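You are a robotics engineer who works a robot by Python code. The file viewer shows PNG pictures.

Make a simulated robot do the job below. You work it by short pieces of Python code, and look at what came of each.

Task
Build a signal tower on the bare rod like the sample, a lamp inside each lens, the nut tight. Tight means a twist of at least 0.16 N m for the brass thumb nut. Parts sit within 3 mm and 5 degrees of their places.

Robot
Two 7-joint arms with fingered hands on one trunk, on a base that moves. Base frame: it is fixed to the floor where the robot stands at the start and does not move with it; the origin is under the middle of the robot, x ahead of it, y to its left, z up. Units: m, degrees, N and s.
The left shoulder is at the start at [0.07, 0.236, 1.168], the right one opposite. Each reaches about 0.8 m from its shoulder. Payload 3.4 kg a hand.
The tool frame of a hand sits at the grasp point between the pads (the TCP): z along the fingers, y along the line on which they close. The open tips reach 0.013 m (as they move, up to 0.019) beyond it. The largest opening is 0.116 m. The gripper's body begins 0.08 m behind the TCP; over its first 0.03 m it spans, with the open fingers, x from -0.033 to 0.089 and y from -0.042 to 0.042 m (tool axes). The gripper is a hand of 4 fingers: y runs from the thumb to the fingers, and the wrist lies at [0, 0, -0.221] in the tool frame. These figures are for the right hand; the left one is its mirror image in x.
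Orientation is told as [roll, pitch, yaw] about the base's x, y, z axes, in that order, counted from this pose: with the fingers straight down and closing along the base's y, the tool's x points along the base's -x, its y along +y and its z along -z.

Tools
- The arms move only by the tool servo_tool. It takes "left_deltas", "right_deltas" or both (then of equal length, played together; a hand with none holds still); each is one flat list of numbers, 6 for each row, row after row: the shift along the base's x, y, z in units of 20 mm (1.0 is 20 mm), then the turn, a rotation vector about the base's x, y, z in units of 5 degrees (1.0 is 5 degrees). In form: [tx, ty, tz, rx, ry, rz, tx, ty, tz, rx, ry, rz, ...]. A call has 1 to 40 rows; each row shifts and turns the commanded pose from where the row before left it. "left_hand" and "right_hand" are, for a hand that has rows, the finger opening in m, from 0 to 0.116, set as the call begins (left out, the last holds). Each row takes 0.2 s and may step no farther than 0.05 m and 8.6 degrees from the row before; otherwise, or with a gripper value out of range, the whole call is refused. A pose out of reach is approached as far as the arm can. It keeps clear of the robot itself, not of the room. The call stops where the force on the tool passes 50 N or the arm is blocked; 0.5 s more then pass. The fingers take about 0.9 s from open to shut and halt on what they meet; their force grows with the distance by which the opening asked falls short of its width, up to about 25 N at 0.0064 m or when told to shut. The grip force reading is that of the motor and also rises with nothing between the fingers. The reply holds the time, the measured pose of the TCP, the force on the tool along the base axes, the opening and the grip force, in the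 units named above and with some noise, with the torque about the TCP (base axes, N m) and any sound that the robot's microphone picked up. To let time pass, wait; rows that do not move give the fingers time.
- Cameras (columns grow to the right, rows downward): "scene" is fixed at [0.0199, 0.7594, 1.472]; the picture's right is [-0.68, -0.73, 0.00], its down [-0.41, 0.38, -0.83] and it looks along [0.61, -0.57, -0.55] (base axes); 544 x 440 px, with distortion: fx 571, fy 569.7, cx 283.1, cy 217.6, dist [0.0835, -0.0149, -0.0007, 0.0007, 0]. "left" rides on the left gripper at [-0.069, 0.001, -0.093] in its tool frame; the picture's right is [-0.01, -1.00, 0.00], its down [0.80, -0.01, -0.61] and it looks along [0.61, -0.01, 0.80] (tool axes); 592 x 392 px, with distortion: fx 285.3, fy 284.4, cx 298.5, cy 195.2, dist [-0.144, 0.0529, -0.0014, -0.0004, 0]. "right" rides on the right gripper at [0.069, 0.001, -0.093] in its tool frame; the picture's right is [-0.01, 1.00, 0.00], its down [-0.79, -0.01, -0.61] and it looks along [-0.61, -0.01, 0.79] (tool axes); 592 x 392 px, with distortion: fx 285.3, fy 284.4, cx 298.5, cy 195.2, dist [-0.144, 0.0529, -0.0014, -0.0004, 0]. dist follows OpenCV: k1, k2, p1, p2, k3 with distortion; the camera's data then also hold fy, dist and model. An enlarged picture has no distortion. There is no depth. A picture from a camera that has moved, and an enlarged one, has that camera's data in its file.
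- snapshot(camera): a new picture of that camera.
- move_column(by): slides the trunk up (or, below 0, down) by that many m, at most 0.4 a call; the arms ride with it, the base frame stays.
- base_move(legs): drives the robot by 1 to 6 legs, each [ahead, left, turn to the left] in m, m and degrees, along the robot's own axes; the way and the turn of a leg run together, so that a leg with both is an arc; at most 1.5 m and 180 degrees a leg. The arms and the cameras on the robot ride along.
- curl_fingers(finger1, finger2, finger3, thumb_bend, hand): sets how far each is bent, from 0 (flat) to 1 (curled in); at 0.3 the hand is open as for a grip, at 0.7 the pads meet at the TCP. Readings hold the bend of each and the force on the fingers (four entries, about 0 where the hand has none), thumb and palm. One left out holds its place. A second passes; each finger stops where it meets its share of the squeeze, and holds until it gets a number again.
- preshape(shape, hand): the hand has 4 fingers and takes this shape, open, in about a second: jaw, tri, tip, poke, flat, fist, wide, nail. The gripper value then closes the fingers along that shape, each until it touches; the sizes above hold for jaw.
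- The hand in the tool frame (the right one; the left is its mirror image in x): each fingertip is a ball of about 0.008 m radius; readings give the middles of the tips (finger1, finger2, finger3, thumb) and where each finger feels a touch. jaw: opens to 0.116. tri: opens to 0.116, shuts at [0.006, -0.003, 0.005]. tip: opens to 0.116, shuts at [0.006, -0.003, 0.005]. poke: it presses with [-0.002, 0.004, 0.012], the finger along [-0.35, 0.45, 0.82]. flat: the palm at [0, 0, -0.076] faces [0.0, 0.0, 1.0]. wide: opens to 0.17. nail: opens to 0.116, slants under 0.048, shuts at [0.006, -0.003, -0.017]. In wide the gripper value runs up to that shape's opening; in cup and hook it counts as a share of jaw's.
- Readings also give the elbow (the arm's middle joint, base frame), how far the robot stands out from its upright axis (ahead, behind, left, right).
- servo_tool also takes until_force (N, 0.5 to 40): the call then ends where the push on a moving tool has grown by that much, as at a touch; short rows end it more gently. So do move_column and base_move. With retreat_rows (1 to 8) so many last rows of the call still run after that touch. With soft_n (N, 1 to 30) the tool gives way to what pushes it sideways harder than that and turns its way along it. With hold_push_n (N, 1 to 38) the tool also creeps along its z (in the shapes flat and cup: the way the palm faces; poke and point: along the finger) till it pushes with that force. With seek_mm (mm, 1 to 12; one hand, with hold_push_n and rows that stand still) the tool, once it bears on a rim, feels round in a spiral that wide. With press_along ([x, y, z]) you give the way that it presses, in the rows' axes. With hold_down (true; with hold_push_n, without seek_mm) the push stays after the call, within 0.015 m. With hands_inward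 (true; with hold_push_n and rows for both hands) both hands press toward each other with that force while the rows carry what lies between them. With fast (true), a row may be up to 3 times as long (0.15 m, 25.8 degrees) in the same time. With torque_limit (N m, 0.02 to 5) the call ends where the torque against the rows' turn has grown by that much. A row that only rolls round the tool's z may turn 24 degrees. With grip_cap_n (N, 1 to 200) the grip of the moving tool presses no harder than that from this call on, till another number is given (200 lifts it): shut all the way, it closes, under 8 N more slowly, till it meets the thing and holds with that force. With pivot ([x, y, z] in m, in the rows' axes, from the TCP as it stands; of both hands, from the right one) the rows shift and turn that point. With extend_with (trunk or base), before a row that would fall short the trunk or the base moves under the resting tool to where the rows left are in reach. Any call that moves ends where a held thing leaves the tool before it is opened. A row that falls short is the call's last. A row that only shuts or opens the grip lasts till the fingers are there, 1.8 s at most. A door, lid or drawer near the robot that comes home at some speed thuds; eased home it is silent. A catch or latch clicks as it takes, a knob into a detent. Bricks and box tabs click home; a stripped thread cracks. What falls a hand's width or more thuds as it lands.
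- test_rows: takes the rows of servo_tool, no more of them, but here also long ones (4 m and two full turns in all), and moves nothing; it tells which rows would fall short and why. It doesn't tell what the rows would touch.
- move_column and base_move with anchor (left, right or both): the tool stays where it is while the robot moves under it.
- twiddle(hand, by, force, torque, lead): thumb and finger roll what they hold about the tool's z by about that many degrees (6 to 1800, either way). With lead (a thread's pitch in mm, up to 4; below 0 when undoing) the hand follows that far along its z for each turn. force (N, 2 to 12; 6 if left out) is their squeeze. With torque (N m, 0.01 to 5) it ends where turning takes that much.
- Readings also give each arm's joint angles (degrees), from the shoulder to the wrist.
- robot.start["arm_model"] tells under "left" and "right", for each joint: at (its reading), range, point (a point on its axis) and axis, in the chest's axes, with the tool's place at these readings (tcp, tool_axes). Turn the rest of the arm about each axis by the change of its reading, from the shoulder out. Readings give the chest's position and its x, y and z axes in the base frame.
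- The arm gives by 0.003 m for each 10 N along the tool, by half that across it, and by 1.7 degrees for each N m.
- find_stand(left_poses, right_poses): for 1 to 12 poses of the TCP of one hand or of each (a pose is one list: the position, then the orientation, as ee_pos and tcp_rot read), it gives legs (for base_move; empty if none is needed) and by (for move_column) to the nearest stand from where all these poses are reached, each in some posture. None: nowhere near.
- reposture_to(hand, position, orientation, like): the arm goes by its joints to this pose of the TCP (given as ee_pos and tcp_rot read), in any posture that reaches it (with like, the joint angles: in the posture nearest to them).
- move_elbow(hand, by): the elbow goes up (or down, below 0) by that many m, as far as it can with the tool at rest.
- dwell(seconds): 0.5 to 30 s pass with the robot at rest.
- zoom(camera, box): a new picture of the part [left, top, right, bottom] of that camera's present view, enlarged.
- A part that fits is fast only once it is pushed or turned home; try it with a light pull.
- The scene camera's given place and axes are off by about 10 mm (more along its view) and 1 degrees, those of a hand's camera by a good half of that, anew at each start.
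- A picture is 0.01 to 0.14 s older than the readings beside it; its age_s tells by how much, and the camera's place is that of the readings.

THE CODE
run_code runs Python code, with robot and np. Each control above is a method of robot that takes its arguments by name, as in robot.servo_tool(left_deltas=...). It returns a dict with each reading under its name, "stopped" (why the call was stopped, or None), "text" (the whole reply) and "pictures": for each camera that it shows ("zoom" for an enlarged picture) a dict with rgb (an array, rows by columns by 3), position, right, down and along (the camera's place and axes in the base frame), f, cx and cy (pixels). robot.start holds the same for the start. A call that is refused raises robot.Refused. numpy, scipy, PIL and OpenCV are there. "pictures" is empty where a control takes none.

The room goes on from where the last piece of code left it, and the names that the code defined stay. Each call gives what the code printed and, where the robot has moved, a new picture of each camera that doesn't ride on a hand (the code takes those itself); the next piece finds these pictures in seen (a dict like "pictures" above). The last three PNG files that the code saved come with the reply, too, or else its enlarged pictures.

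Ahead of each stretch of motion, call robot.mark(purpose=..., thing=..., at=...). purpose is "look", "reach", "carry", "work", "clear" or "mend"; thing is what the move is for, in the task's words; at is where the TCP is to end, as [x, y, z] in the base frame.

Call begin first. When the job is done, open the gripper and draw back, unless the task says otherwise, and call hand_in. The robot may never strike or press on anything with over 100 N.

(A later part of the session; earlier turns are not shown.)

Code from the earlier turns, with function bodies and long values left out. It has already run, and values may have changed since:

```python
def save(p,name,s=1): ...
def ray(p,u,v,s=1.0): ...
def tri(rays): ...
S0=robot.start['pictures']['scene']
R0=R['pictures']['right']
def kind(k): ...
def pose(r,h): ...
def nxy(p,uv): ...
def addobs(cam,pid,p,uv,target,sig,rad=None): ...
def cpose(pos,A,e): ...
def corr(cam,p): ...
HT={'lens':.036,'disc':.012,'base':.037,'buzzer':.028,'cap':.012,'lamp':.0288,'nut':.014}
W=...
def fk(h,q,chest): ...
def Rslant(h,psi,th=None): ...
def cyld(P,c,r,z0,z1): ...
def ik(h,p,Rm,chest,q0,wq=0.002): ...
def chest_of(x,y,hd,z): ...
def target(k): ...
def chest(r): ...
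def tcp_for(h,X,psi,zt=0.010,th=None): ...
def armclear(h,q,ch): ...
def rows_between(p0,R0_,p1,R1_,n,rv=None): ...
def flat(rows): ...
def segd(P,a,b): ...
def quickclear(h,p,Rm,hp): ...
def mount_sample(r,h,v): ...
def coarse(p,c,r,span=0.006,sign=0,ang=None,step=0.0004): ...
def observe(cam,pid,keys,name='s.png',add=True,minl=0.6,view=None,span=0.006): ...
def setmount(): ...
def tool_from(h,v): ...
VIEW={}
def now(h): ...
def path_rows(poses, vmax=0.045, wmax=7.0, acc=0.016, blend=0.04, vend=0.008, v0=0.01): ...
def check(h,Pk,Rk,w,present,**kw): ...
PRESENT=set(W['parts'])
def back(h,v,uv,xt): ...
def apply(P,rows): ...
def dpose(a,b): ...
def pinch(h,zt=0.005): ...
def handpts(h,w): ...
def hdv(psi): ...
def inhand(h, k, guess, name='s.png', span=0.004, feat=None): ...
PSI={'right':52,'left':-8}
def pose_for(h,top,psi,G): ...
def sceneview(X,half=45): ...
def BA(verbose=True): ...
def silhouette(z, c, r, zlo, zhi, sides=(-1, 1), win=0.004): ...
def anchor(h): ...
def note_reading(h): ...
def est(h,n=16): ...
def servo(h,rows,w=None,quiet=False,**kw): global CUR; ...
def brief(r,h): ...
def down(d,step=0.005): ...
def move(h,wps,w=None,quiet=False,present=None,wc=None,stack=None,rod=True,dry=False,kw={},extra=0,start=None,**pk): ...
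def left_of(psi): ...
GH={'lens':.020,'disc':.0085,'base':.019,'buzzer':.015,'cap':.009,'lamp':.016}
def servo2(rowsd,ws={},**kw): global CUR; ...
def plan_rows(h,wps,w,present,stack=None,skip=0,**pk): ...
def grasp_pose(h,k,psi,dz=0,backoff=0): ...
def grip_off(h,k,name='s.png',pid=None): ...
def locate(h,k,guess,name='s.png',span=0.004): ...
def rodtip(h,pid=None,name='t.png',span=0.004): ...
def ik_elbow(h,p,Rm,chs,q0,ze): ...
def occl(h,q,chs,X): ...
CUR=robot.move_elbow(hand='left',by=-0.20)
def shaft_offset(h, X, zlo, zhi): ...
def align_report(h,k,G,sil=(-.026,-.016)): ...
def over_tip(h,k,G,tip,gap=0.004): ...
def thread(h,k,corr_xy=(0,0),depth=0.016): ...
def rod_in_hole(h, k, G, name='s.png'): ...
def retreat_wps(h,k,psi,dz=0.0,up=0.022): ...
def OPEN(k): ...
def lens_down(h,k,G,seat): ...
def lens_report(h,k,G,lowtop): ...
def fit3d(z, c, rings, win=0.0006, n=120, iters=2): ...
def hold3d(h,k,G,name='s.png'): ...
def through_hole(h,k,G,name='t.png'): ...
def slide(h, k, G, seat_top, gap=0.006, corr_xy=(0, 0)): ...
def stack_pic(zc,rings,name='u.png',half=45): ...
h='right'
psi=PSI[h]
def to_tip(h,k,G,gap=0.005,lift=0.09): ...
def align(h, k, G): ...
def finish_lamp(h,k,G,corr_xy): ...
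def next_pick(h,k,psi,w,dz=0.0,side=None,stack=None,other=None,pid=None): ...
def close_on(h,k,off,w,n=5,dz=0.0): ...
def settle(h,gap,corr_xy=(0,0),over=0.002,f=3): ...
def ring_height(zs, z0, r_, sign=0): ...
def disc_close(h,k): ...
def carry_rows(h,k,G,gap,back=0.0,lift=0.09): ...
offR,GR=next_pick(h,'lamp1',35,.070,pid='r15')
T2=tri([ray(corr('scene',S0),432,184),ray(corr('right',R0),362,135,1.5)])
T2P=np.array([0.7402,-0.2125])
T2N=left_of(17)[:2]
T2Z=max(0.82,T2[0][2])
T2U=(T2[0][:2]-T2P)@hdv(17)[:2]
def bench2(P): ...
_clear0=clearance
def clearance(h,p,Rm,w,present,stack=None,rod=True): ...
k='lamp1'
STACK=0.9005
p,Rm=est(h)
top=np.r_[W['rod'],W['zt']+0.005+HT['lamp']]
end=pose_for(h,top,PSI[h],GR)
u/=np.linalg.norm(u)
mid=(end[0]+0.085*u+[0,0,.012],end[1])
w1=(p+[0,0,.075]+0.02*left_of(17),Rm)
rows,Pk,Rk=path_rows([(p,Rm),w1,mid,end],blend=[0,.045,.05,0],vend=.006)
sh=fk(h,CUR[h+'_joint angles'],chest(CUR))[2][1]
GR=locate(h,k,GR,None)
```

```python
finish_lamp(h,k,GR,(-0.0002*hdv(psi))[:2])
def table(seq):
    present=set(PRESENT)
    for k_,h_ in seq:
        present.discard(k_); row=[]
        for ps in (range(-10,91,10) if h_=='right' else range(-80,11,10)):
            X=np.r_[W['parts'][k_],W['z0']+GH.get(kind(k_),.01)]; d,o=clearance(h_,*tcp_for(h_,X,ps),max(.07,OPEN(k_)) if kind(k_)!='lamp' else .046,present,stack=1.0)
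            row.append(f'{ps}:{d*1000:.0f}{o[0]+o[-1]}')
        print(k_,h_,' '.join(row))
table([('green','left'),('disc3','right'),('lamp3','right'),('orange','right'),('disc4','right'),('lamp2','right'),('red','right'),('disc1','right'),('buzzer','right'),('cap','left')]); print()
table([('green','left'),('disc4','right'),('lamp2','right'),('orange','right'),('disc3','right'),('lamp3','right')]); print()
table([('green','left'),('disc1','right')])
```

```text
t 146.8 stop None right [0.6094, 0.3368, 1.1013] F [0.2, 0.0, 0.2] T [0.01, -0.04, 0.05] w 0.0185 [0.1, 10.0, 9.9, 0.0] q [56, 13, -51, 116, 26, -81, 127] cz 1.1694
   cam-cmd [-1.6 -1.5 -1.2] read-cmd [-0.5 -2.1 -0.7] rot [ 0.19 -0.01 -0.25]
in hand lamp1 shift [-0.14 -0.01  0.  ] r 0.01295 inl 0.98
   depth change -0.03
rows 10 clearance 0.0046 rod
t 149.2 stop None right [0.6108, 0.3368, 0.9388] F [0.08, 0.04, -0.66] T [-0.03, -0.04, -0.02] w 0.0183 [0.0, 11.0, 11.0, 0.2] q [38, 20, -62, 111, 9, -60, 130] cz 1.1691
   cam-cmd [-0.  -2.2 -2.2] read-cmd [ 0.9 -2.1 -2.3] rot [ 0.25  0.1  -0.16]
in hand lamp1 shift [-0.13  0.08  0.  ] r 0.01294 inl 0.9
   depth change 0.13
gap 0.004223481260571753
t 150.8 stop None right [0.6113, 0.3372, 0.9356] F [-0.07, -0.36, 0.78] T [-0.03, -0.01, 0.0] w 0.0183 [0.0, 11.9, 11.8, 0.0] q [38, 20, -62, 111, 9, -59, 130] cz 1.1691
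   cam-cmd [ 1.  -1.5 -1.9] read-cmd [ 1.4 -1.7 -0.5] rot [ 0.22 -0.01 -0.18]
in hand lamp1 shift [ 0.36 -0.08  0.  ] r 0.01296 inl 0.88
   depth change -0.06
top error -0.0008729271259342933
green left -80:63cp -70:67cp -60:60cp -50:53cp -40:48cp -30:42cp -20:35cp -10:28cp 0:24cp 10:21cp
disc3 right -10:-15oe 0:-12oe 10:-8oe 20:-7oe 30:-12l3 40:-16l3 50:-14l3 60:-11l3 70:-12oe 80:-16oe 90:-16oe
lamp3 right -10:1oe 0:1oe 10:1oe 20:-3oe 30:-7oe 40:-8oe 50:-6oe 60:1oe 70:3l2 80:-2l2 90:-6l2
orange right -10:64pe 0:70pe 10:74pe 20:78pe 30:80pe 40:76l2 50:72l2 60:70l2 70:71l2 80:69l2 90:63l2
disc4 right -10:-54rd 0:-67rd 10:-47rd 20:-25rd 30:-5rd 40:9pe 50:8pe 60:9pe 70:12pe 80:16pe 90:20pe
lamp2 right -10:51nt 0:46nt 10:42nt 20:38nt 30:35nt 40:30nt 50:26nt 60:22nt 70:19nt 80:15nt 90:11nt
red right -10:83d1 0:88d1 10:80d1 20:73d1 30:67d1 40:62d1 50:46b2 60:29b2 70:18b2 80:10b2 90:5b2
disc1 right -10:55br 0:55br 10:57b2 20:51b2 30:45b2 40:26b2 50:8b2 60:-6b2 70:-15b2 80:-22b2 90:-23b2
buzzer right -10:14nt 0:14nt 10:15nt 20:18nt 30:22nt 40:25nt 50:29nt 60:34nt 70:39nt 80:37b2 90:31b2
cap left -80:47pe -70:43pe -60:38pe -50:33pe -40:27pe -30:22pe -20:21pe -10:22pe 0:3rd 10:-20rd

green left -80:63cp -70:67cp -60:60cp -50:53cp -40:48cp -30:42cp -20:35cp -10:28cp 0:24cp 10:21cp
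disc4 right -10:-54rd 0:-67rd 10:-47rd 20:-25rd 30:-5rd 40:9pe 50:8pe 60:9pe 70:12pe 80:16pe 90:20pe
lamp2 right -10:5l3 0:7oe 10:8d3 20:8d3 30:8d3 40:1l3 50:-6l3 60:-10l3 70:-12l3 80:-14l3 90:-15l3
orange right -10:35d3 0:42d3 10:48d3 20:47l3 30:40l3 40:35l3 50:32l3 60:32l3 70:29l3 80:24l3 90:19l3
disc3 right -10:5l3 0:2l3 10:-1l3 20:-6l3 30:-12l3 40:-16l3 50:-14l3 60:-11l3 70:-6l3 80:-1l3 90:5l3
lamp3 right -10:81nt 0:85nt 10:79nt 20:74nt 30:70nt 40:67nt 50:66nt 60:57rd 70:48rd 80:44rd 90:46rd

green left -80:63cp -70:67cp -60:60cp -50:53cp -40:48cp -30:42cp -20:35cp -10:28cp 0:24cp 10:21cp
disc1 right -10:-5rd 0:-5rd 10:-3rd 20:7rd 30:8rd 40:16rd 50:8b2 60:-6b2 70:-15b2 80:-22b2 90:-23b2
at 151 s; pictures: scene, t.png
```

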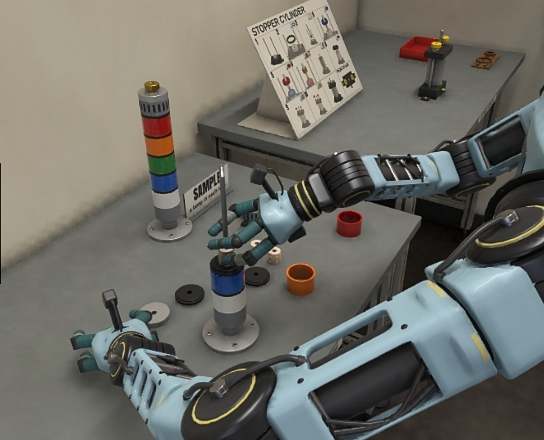

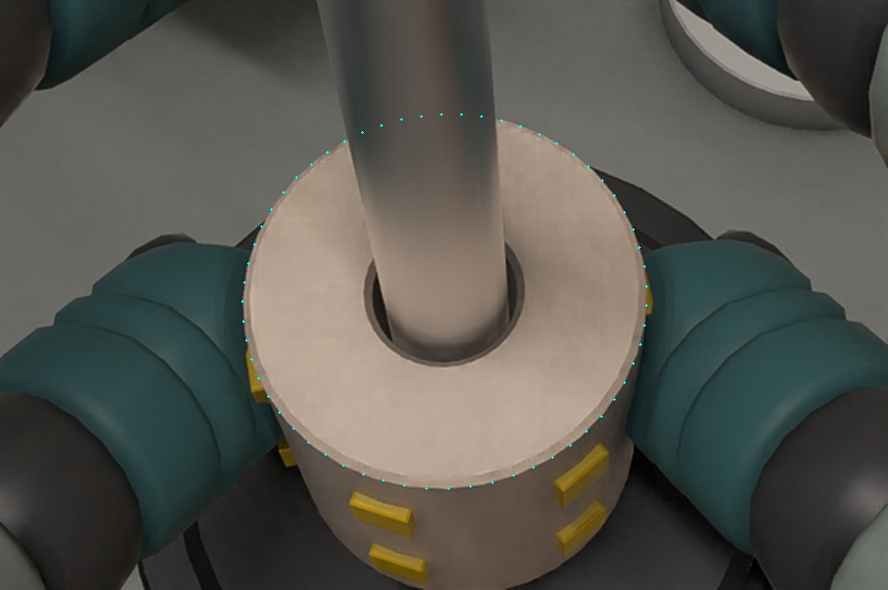

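```python
offR,GR=next_pick(h,'disc1',38,.074,dz=0.004,pid='r16',other=('left',[[0]*6],.049))
h='left'; k='green'; off,G=grip_off(h,k,None); PRESENT.discard(k); GL=locate(h,k,G,'t.png'); print(CUR['left_touch'])
zs=stack_pic(STACK,[(STACK+HT['lamp'],.01295)])
```

```text
right rows 16 clearance 0.009 disc1
t 156.6 stop None right [0.8077, -0.066, 0.7708] F [-0.1, 0.7, 0.2] T [0.02, 0.0, -0.01] w 0.0744 [0.0, 0.0, 0.0, 0.1] q [47, 64, -85, 77, 47, 9, 118] cz 1.1691
   cam-cmd [-2.3 -3.  -1.7] read-cmd [-2.  -3.9 -1.4]
t 156.6 stop None left [0.7068, 0.5013, 0.779] F [1.2, 0.4, -0.3] T [-0.03, 0.04, 0.02] w 0.0491 [0.0, 5.9, 6.1, 0.0] q [53, 44, -85, 70, 37, -2, 124] cz 1.1691
   cam-cmd [ 0.1 -1.4  0.5] read-cmd [-1.5 -1.4  1.1]
disc1 d [-0. -0.] 0.02232 1.0 
right disc1 ahead 2.2 left -0.9 top above pinch -0.1
green d [ 0.4 -0.2] 0.02422 0.96 
left green ahead 0.7 left 0.7 top above pinch 16.0
in hand green shift [-0.    0.02  0.  ] r 0.02424 inl 0.95
   depth change 0.53
[None, [0.0174, 0.0275, 0.0046], [0.019, -0.0273, 0.0036], None]
at 157 s; pictures: scene, s.png, t.png, u.png
```

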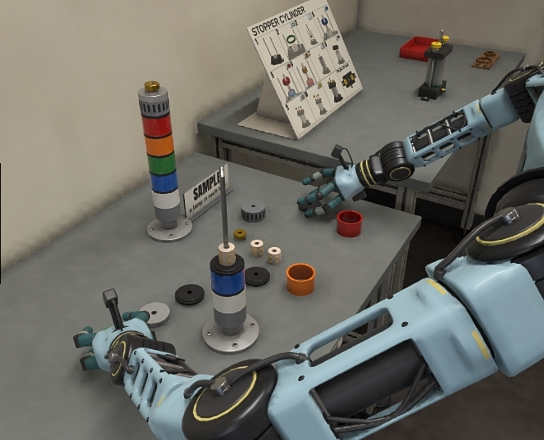

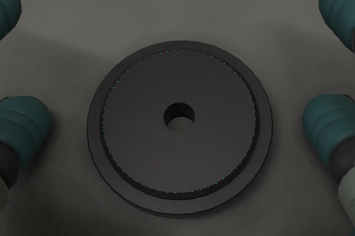

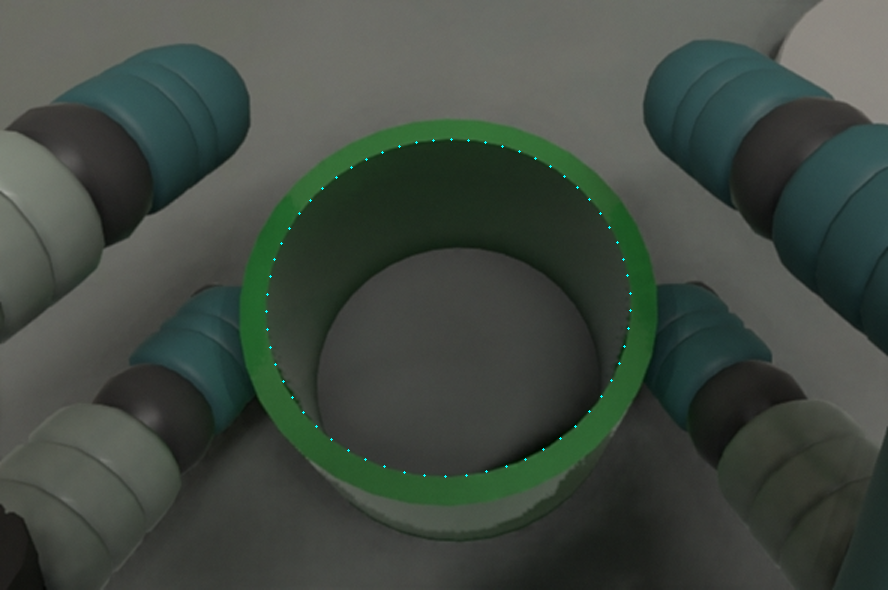

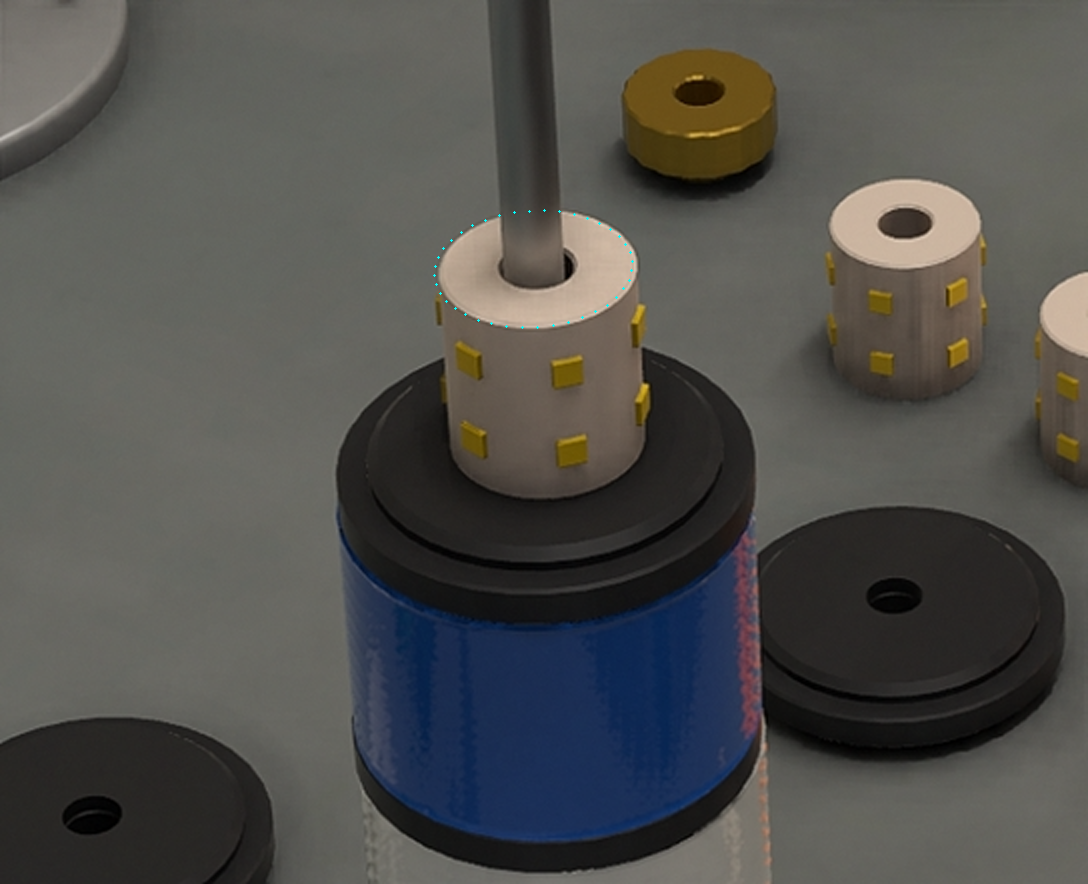

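```python
psi=PSI[h]
r=lens_down(h,k,GL,STACK-0.003); GL=locate(h,k,GL,None); dl,tp=lens_report(h,k,GL,STACK)
```

```text
carry rows 13 bow 0 0.312 hand clearance 0.0295 rod part clearance 0.012
(np.float64(0.017874786475130914), 'rod')
t 162.7 stop None left [0.6117, 0.3315, 0.9463] F [-1.3, -0.6, -1.0] T [0.02, 0.05, 0.01] w 0.0491 [0.0, 8.2, 8.4, 0.0] q [52, 50, -75, 128, 10, -60, 156] cz 1.1671
   cam-cmd [ 1.  -2.1  0.6] read-cmd [ 0.8 -0.9  1.9]
in hand green shift [ 0.2 -0.6  0. ] r 0.02436 inl 0.96
   depth change -0.03
lamp off lens [ -0.83  -0.19 -12.2 ] 0.01284 0.85
rod off lens [-0.55 -0.55] along [ 0.0172 -0.9999  0.    ]
scene: lens [ 2.75 -2.75] below [-0.05 -0.15] along [-0.5947 -0.8039  0.    ] model 0.92 gap 5.0
at 163 s; pictures: scene, s.png, u.png
```

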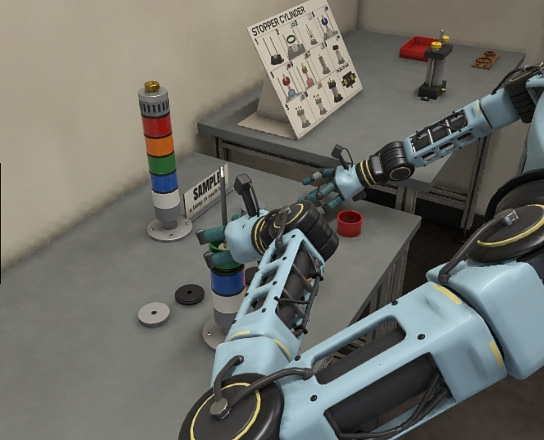

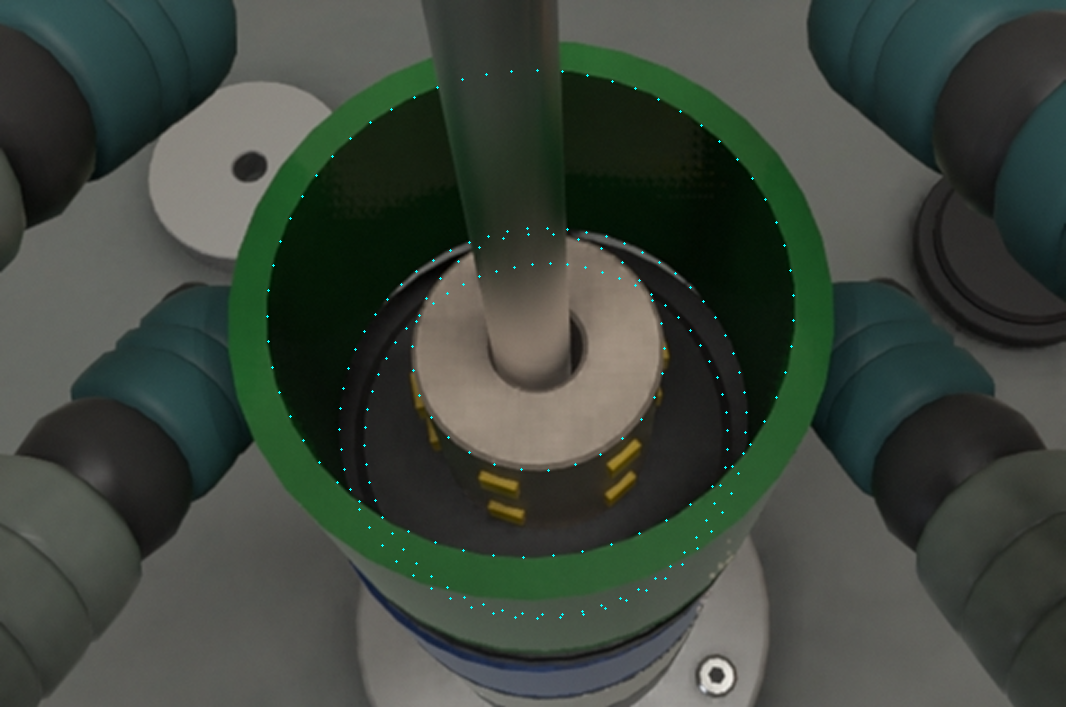

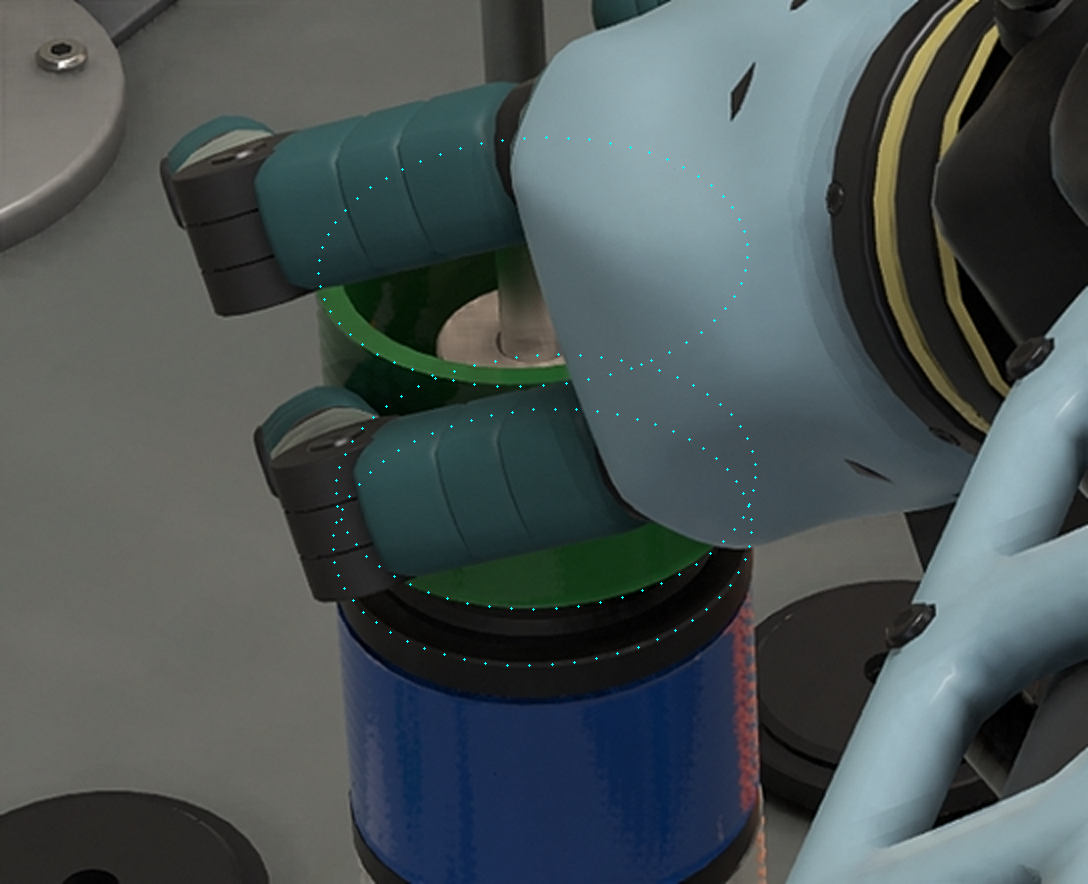

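```python
r=settle(h,0.0085,(-0.0003,0.0004),over=0.0012); GL=locate(h,k,GL,None); dl,tp=lens_report(h,k,GL,STACK)
```

```text
t 165.3 stop stopped in row 10 (left hand): the force on the tool changed by as much as was asked; the commanded pose now lies on the row's line, as far along as the tool got left [0.6115, 0.3311, 0.9362] F [-0.35, -0.07, 2.28] T [-0.07, 0.02, -0.02] w 0.0487 [0.0, 9.1, 9.4, 0.0] q [49, 50, -73, 127, 8, -59, 155] cz 1.167
   >> stopped in row 10 (left hand): the force on the tool changed by as much as was asked; the commanded pose now lies on the row's line, as far along as the tool got
in hand green shift [0.13 0.25 0.  ] r 0.02443 inl 0.93
   depth change -0.38
lamp off lens [-0.7 -0.9 -2.9] 0.01288 0.85
rod off lens [0.25 0.2 ] along [ 0.0169 -0.9999  0.    ]
scene: lens [ 2.75 -2.85] below [-0.25 -0.2 ] along [-0.5947 -0.8039  0.    ] model 1.02 gap -4.3
at 165 s; pictures: scene, s.png, u.png
```

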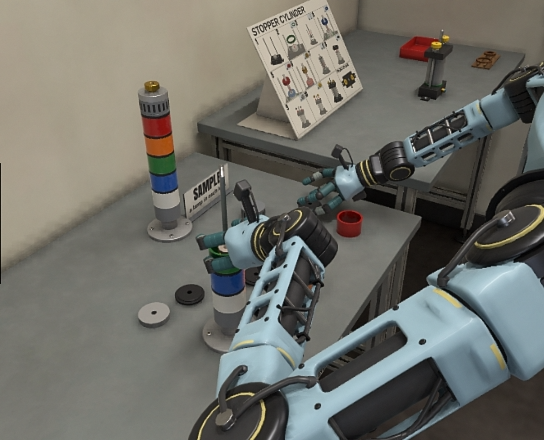

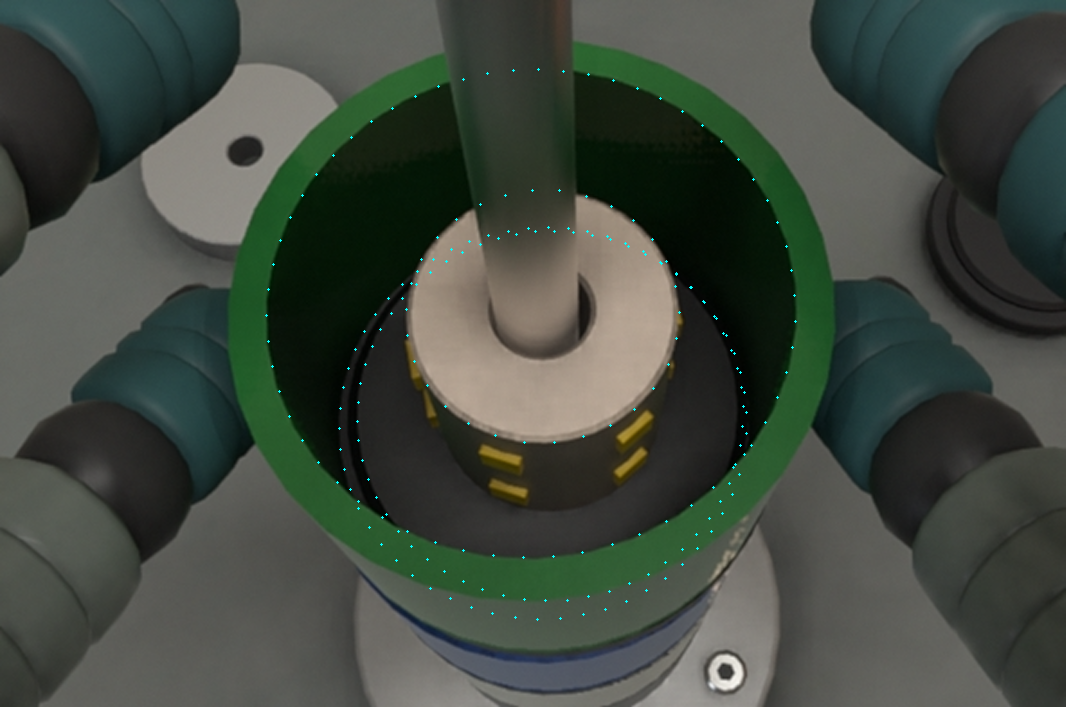

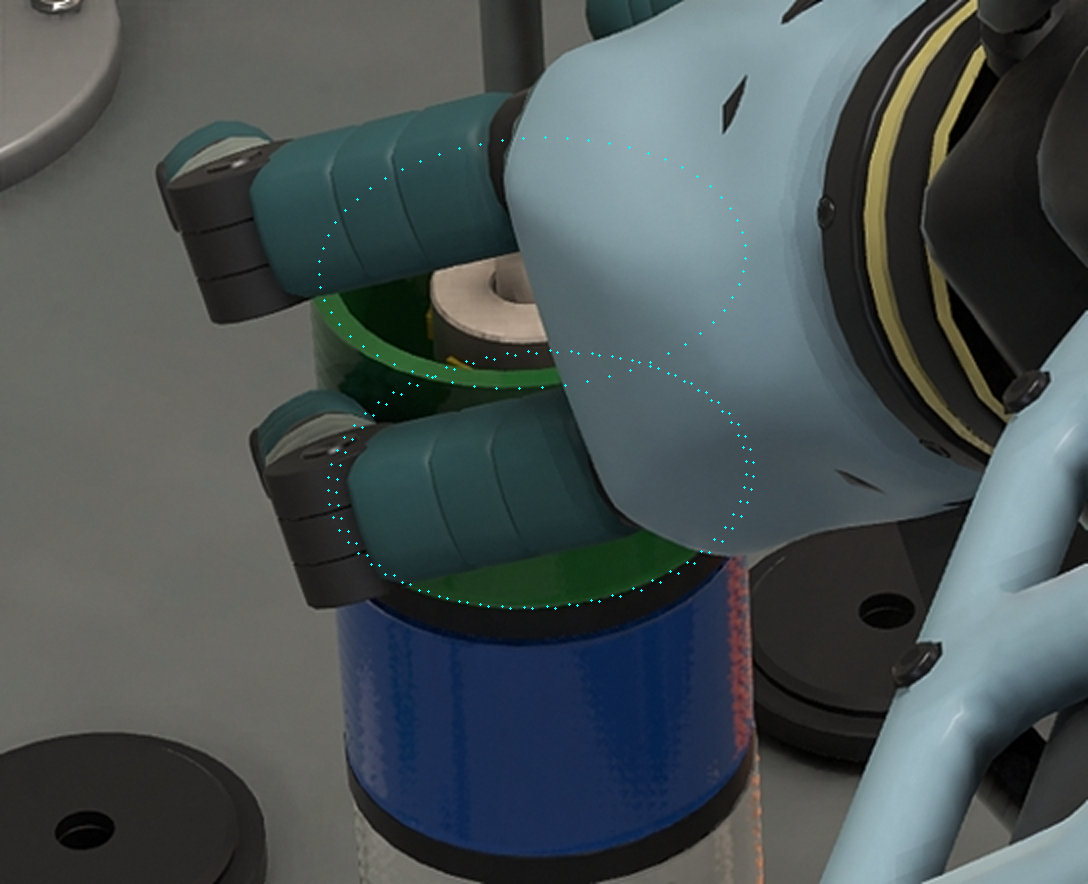

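```python
STACK=0.9332   # top of the green lens
p,Rm=est('left'); park=tcp_for('left',[0.635,0.50,0.835],-25)
ll=[[0]*6]*2+plan_rows('left',[(p-0.07*hdv(-5)+[0,0,.015],Rm),(p-0.06*hdv(-5)+0.11*left_of(-5)-[0,0,.02],Rslant('left',-15)),park],.074,PRESENT,stack=STACK,blend=[0,.025,.06,0],vmax=.04)
robot.mark(purpose='clear',thing='green lens',at=list(map(float,park[0])))
r=servo2({'left':ll},{'left':.074})
def disc_close(h,k,w=0.0485,name='s.png'):
    off,G=grip_off(h,k,None); G=locate(h,k,G,None); p,Rm=tool_from(h,VIEW[h]); off=Rm@(G-pinch(h)); gap=0.0043-off[2]; print('off',off*1000,'gap',gap*1000)
    assert -0.001<gap<0.009 and np.linalg.norm(off[:2])<.004
    robot.mark(purpose='reach',thing='black disc',at=list(map(float,est(h)[0]+off-[0,0,.004])))
    r=settle(h,max(gap,.002),off[:2]*0.7,over=0.0025,f=2.0)
    r=servo(h,[[0]*6]*6,w); ff=r[h+'_finger forces']; print(r.get(h+'_touch'))
    assert min(ff[1],ff[2])>0.8,'no grip'
    off,G=grip_off(h,k,None); G,nn=hold3d(h,k,G,name); p,Rm=tool_from(h,VIEW[h]); print('top above pinch',(Rm@(G-pinch(h)))*1000); PRESENT.discard(k); return G
h='right'; k='disc1'; psi=PSI[h]; GR=disc_close(h,k)
zs=stack_pic(STACK-.02,[(STACK,.02785),(STACK-.036,.02785)]); print(ring_height(zs,STACK,.02435,1))
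```

```text
left rows 9 clearance 0.0084 rod
t 169.7 stop None left [0.6397, 0.4967, 0.8523] F [0.2, 0.4, -0.1] T [-0.01, -0.01, -0.03] w 0.0745 [0.1, 0.1, 0.1, 0.0] q [92, 58, -131, 92, 51, 11, 123] cz 1.168
   cam-cmd [-0.5 -0.8 -1. ] read-cmd [-0.  -0.7 -1.2]
disc1 d [-0. -0.] 0.02233 1.0 
right disc1 ahead 2.2 left -0.9 top above pinch -0.1
in hand disc1 shift [-0.   -0.25  0.  ] r 0.02229 inl 1.0
   depth change -0.27
off [2.2295 0.3465 0.1676] gap 4.1324432476646304
t 171.6 stop stopped in row 7 (right hand): the force on the tool changed by as much as was asked; the commanded pose now lies on the row's line, as far along as the tool got right [0.8087, -0.0644, 0.7666] F [-0.8, 0.4, -1.3] T [-0.01, 0.0, 0.02] w 0.0747 [0.0, 0.1, 0.1, 0.0] q [47, 63, -86, 76, 46, 9, 118] cz 1.168
   >> stopped in row 7 (right hand): the force on the tool changed by as much as was asked; the commanded pose now lies on the row's line, as far along as the tool got
t 173.8 stop None right [0.8086, -0.0644, 0.767] F [-0.24, 0.09, 0.68] T [-0.01, 0.01, -0.03] w 0.0491 [0.1, 2.3, 2.3, 0.0] q [47, 63, -86, 76, 46, 9, 118] cz 1.168
   cam-cmd [-0.1 -0.1  0.3] read-cmd [-0.2 -1.   0.7] rot [ 0.01 -0.01 -0.01]
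[None, [-0.0204, 0.0283, 0.0058], [-0.019, -0.0288, 0.0068], None]
disc1 d [0.1 1.2] 0.02226 1.0 
right disc1 ahead 1.0 left -0.4 top above pinch 3.7
in hand disc1 shift [-0.02 -0.    0.  ] r 0.02227 inl 1.0
   3d [-0.09 -0.1   0.33] tilt [-0.  -0.1] 1.0
top above pinch [0.8995 0.2006 4.0796]
(np.float64(0.9332135365111549), array([0.59, 0.8 ]), 0.925)
at 174 s; pictures: scene, s.png, u.png
```

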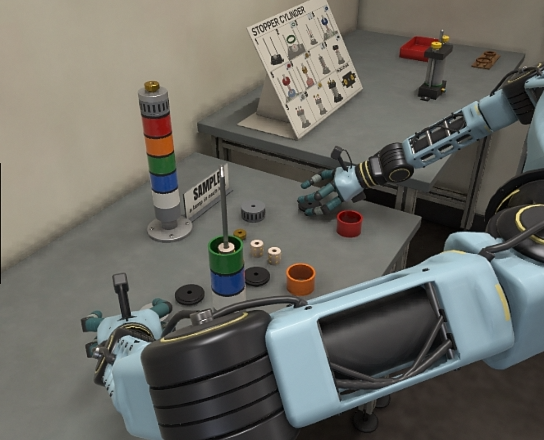

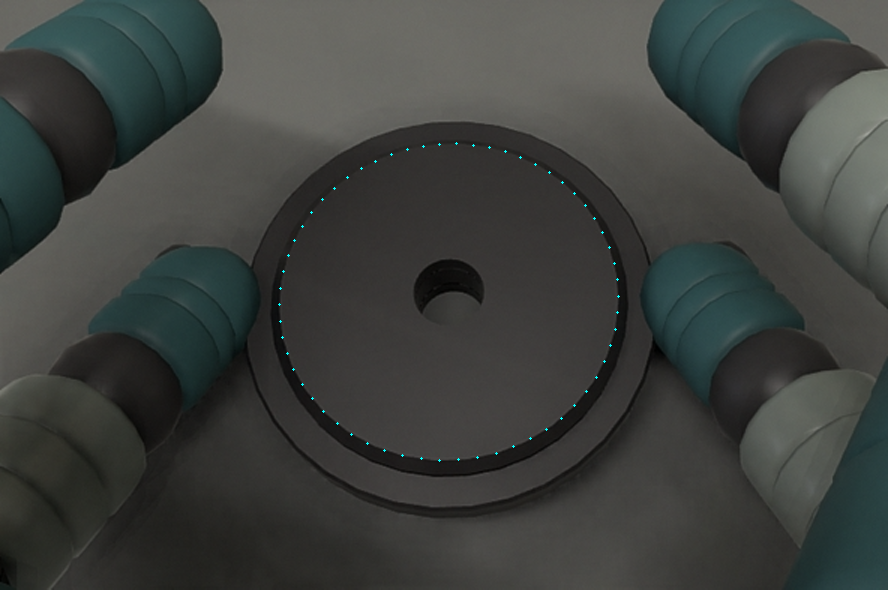

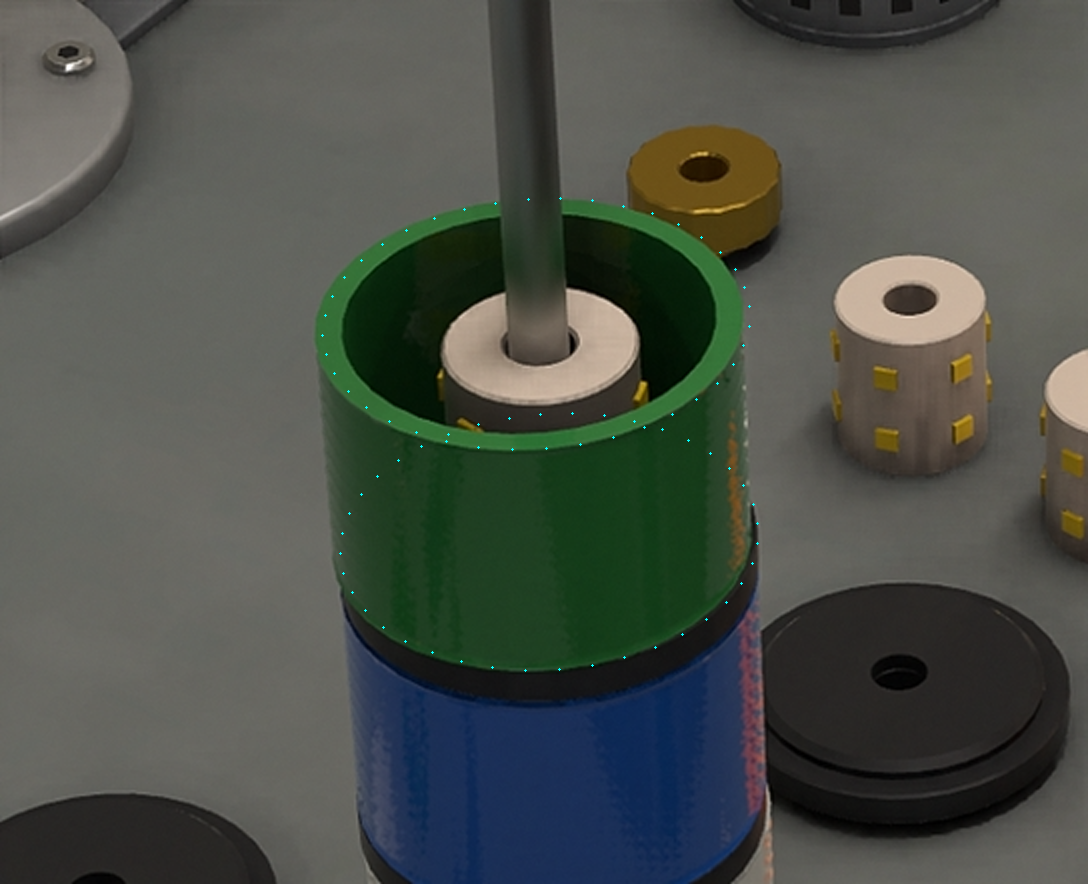

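```python
r=to_tip(h,k,GR,gap=0.004); GR,nn=hold3d(h,k,GR,None); p,Rm=tool_from(h,VIEW[h]); print('top above pinch',(Rm@(GR-pinch(h)))*1000); A=align(h,k,GR); z=through_hole(h,k,GR)
```

```text
carry rows 16 bow 0 0.317 hand clearance 0.0114 rod part clearance 0.004
t 178.4 stop None right [0.6099, 0.3365, 1.1085] F [1.0, 0.4, -0.7] T [0.0, -0.02, -0.01] w 0.0489 [0.0, 5.0, 5.1, 0.0] q [83, 25, -74, 116, 41, -68, 147] cz 1.1658
   cam-cmd [0.1 1.1 0.3] read-cmd [ 0.3 -0.2  0.9]
in hand disc1 shift [0.07 0.43 0.  ] r 0.02212 inl 0.97
   3d [ 0.04  0.11 -0.22] tilt [0.1 0.7] 0.97
top above pinch [0.9188 0.9679 3.8636]
model [0.41 2.23 3.73]  tracked [0.23 0.87 3.87]
scene outline (left,right) off rod [-1.14  0.21] model -2.04
at 178 s; pictures: scene, u.png, t.png
```

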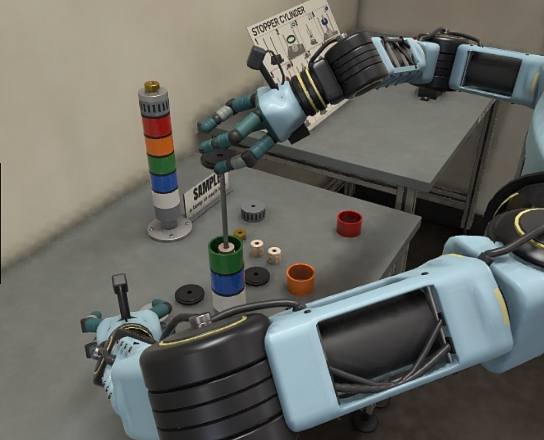

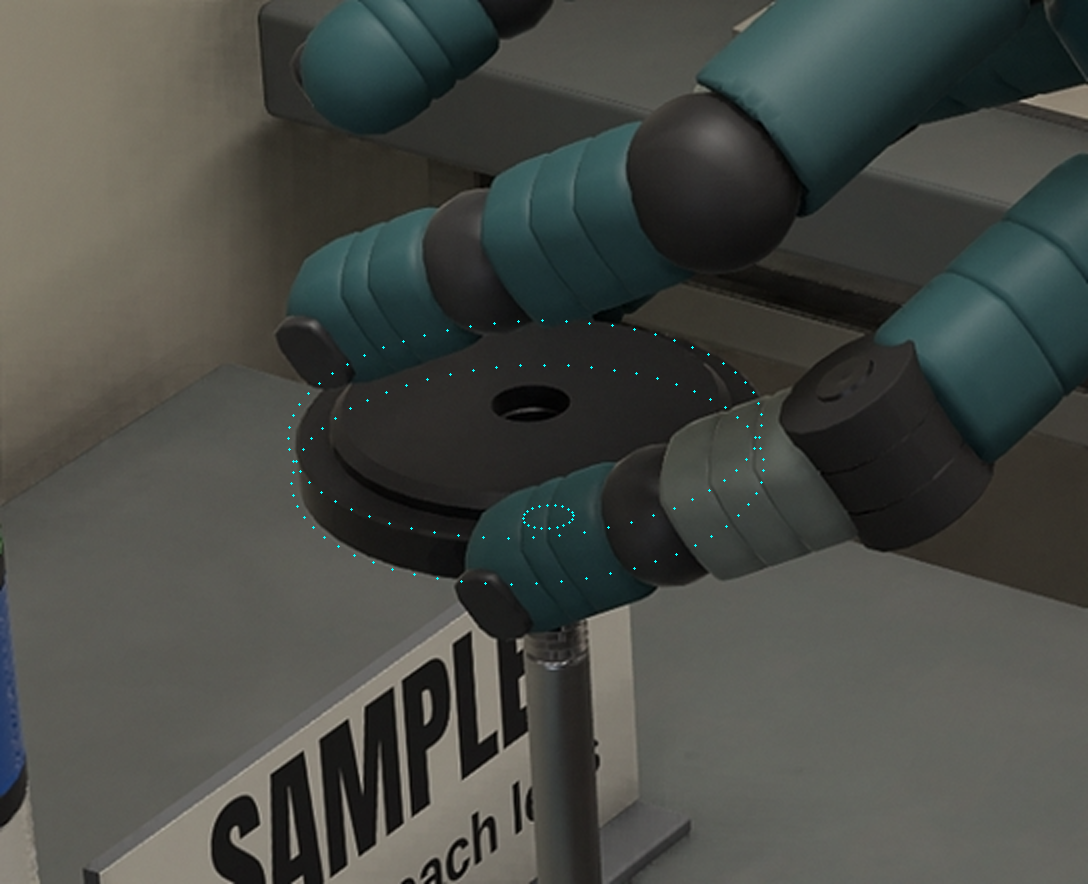

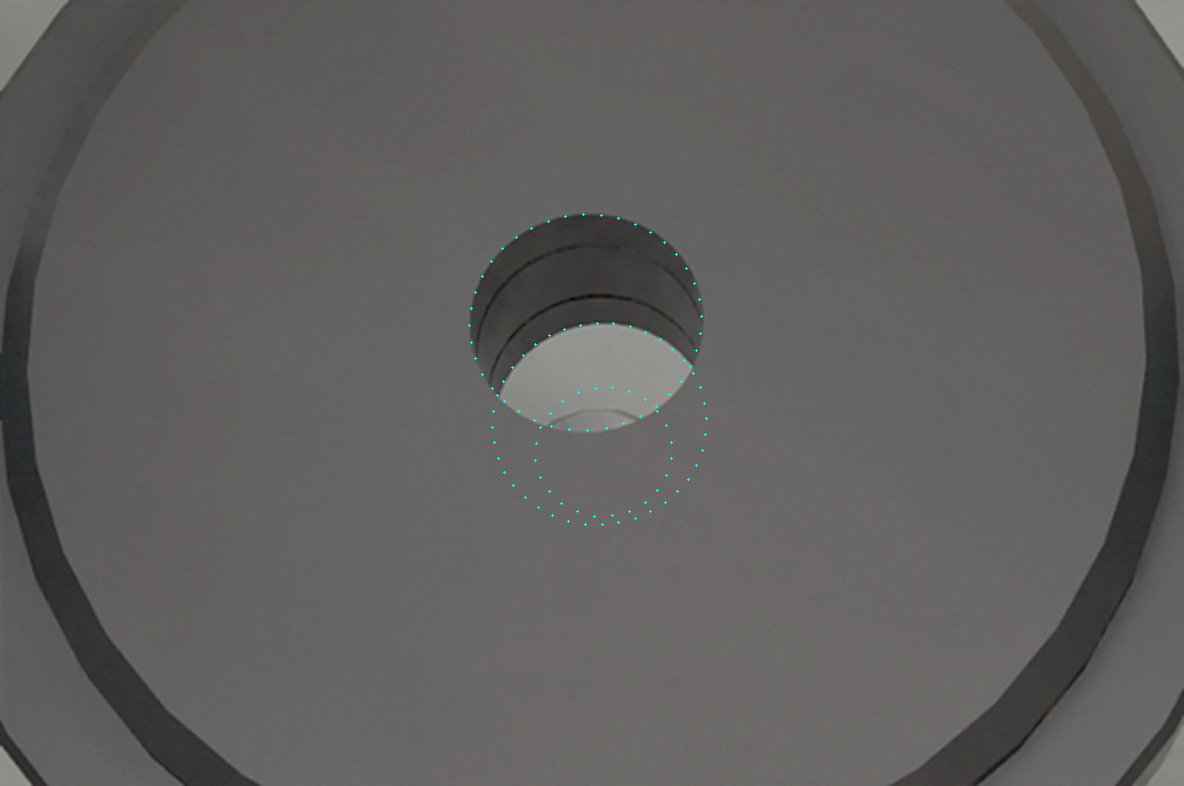

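```python
def finish_disc(h,k,G,corr_xy):
    ok=thread(h,k,corr_xy,depth=0.016); G3,nn=hold3d(h,k,G,None)
    assert ok and np.linalg.norm(G3-G)<0.0015 and abs(nn[2])>.997,'threading'
    r=slide(h,k,G3,STACK+0.009,0.006); G4,nn=hold3d(h,k,G3,None); p,Rm=now(h); ff=r[h+'_finger forces']
    assert min(ff[1],ff[2])>1 and np.linalg.norm(G4-G3)<.002 and abs(nn[2])>.997,'slipped'
    gap=0.5*((p+Rm@G4)[2]+(est(h)[0]+est(h)[1]@G4)[2])-STACK-0.009; print('gap',gap); assert .003<gap<.009
    F=np.array(r[h+'_mean force']); r=settle(h,gap,np.clip(F[:2]*0.0003,-.0005,.0005),over=0.0013); G4,nn=hold3d(h,k,G4,'t.png'); p,Rm=now(h); e=(p+Rm@G4)[2]-STACK-.009; print('top error',e); assert abs(e)<.0018 and abs(nn[2])>.9997
finish_disc(h,k,GR,(-0.0009*hdv(psi))[:2])
X=np.r_[W['parts']['lamp2'],W['z0']]
for gh in(.016,.019):
    for w in(.042,.05,.066): print(gh,w,[(ps,round(clearance(h,*tcp_for(h,X+[0,0,gh],ps),w,PRESENT-{'lamp2'},stack=.95)[0]*1000)) for ps in(0,10,15,20,25,30)])
```

```text
t 180.1 stop None right [0.609, 0.335, 1.0914] F [-0.3, 0.9, -0.4] T [0.0, 0.01, 0.02] w 0.0489 [0.0, 4.8, 5.5, 0.0] q [81, 26, -75, 116, 38, -67, 148] cz 1.1658
   cam-cmd [-1.1 -0.2 -0.6] read-cmd [-0.1 -1.  -0.2] rot [-0.09 -0.24 -0.05]
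in hand disc1 shift [ 0.04 -0.17  0.  ] r 0.02228 inl 1.0
   3d [-0.1  -0.12  0.31] tilt [-0.5 -0.1] 1.0
rows 8 clearance 0.004 rod
t 182.6 stop None right [0.6093, 0.335, 0.9622] F [-0.28, 2.17, 0.57] T [0.05, 0.01, -0.02] w 0.0488 [0.1, 4.6, 6.3, 0.0] q [64, 27, -82, 114, 16, -58, 152] cz 1.1685
   cam-cmd [-0.6 -1.9  0.5] read-cmd [ 0.2 -1.  -1. ] rot [-0.12 -0.22  0.01]
in hand disc1 shift [0.09 0.7  0.  ] r 0.02223 inl 0.93
   3d [-0.02 -0.02  0.02] tilt [-0.2 -0.2] 1.0
gap 0.006559642204820424
t 185.0 stop stopped in row 9 (right hand): the force on the tool changed by as much as was asked; the commanded pose now lies on the row's line, as far along as the tool got right [0.6108, 0.3347, 0.9586] F [-1.64, 2.53, 3.04] T [0.02, 0.05, -0.02] w 0.0484 [0.1, 4.3, 7.5, 0.0] q [63, 27, -82, 113, 15, -58, 152] cz 1.1685
   >> stopped in row 9 (right hand): the force on the tool changed by as much as was asked; the commanded pose now lies on the row's line, as far along as the tool got
in hand disc1 shift [ 0.1  -0.18  0.  ] r 0.02221 inl 0.95
   3d [-0.02 -0.02  0.08] tilt [-0.   0.1] 0.98
top error -2.3577279279254557e-05
0.016 0.042 [(0, 7), (10, 9), (15, 8), (20, 8), (25, 8), (30, 7)]
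0.016 0.05 [(0, 7), (10, 8), (15, 8), (20, 7), (25, 7), (30, 7)]
0.016 0.066 [(0, 7), (10, 7), (15, 6), (20, 5), (25, 4), (30, 4)]
0.019 0.042 [(0, 9), (10, 11), (15, 11), (20, 11), (25, 11), (30, 8)]
0.019 0.05 [(0, 9), (10, 11), (15, 10), (20, 10), (25, 9), (30, 9)]
0.019 0.066 [(0, 9), (10, 10), (15, 9), (20, 8), (25, 7), (30, 6)]
at 185 s; pictures: scene, t.png
```

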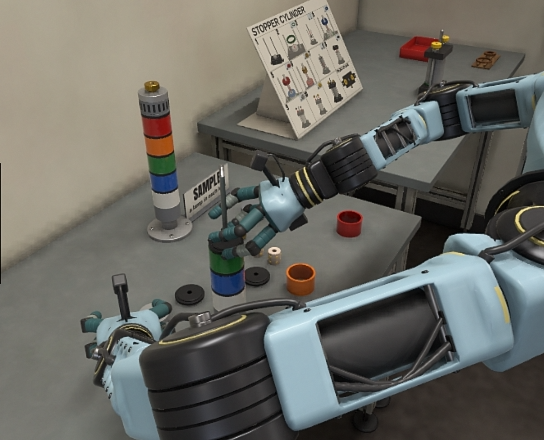

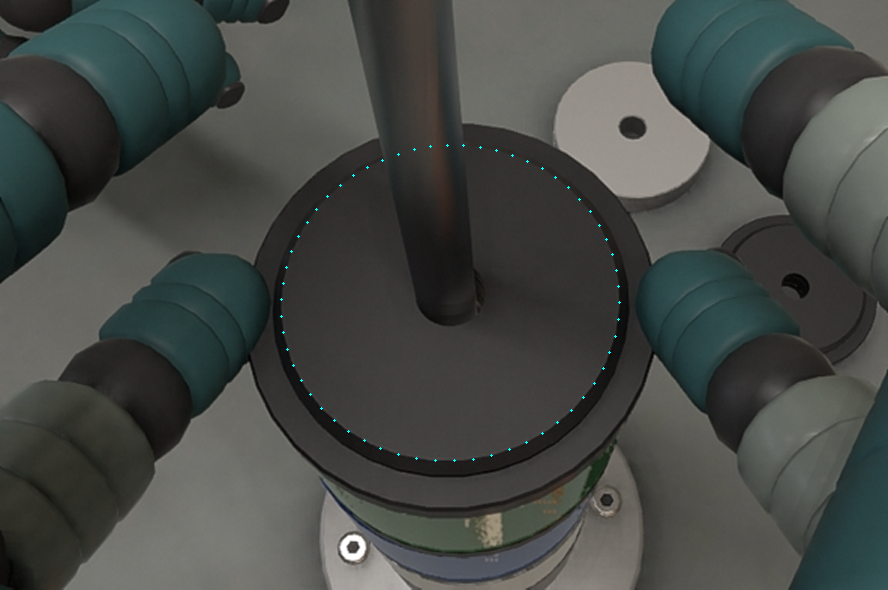

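```python
STACK=0.9424; k='lamp2'
offR,GR=next_pick(h,k,12,.070,dz=0.0035,side=-0.09*left_of(52)-np.array([0,0,.02]),pid='r17')
assert max(CUR['right_finger forces'])<0.5
GR=close_on(h,k,offR,0.0185,n=6); save(VIEW[h],'r.png',1.5)
zs=stack_pic(STACK-.02,[(STACK-.003,.02785),(STACK-.009,.02785)]); print(ring_height(zs,STACK,.0222))
```

```text
right rows 12 clearance 0.007 rod
t 189.0 stop None right [0.7581, 0.1478, 0.7781] F [0.2, 0.0, 0.7] T [0.03, -0.04, 0.01] w 0.0691 [0.0, 0.0, 0.1, 0.0] q [16, 18, -41, 88, -25, -49, 153] cz 1.1701
   cam-cmd [ 1.5  1.2 -0.6] read-cmd [1.9 1.1 1.1]
lamp2 d [-0.4 -0.5] 0.01294 1.0 
right lamp2 ahead -1.5 left -1.2 top above pinch 10.8
t 190.9 stop None right [0.7579, 0.1465, 0.7769] F [0.01, 0.03, 0.24] T [0.0, 0.02, 0.04] w 0.0186 [0.1, 1.2, 1.1, 0.0] q [16, 19, -41, 88, -25, -49, 152] cz 1.1701
   cam-cmd [ 1.2  1.3 -0.2] read-cmd [ 2.5  0.8 -0.1] rot [ 0.21 -0.08 -0.04]
lamp2 d [ 0.6 -0.2] 0.01296 0.97 
right lamp2 ahead 0.8 left -0.3 top above pinch 10.4
in hand lamp2 shift [0. 0. 0.] r 0.01296 inl 0.98
   depth change -0.06
(np.float64(0.9424763731775808), array([-0.21, -0.28]), 0.6083333333333333)
at 191 s; pictures: scene, s.png, r.png, u.png
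```

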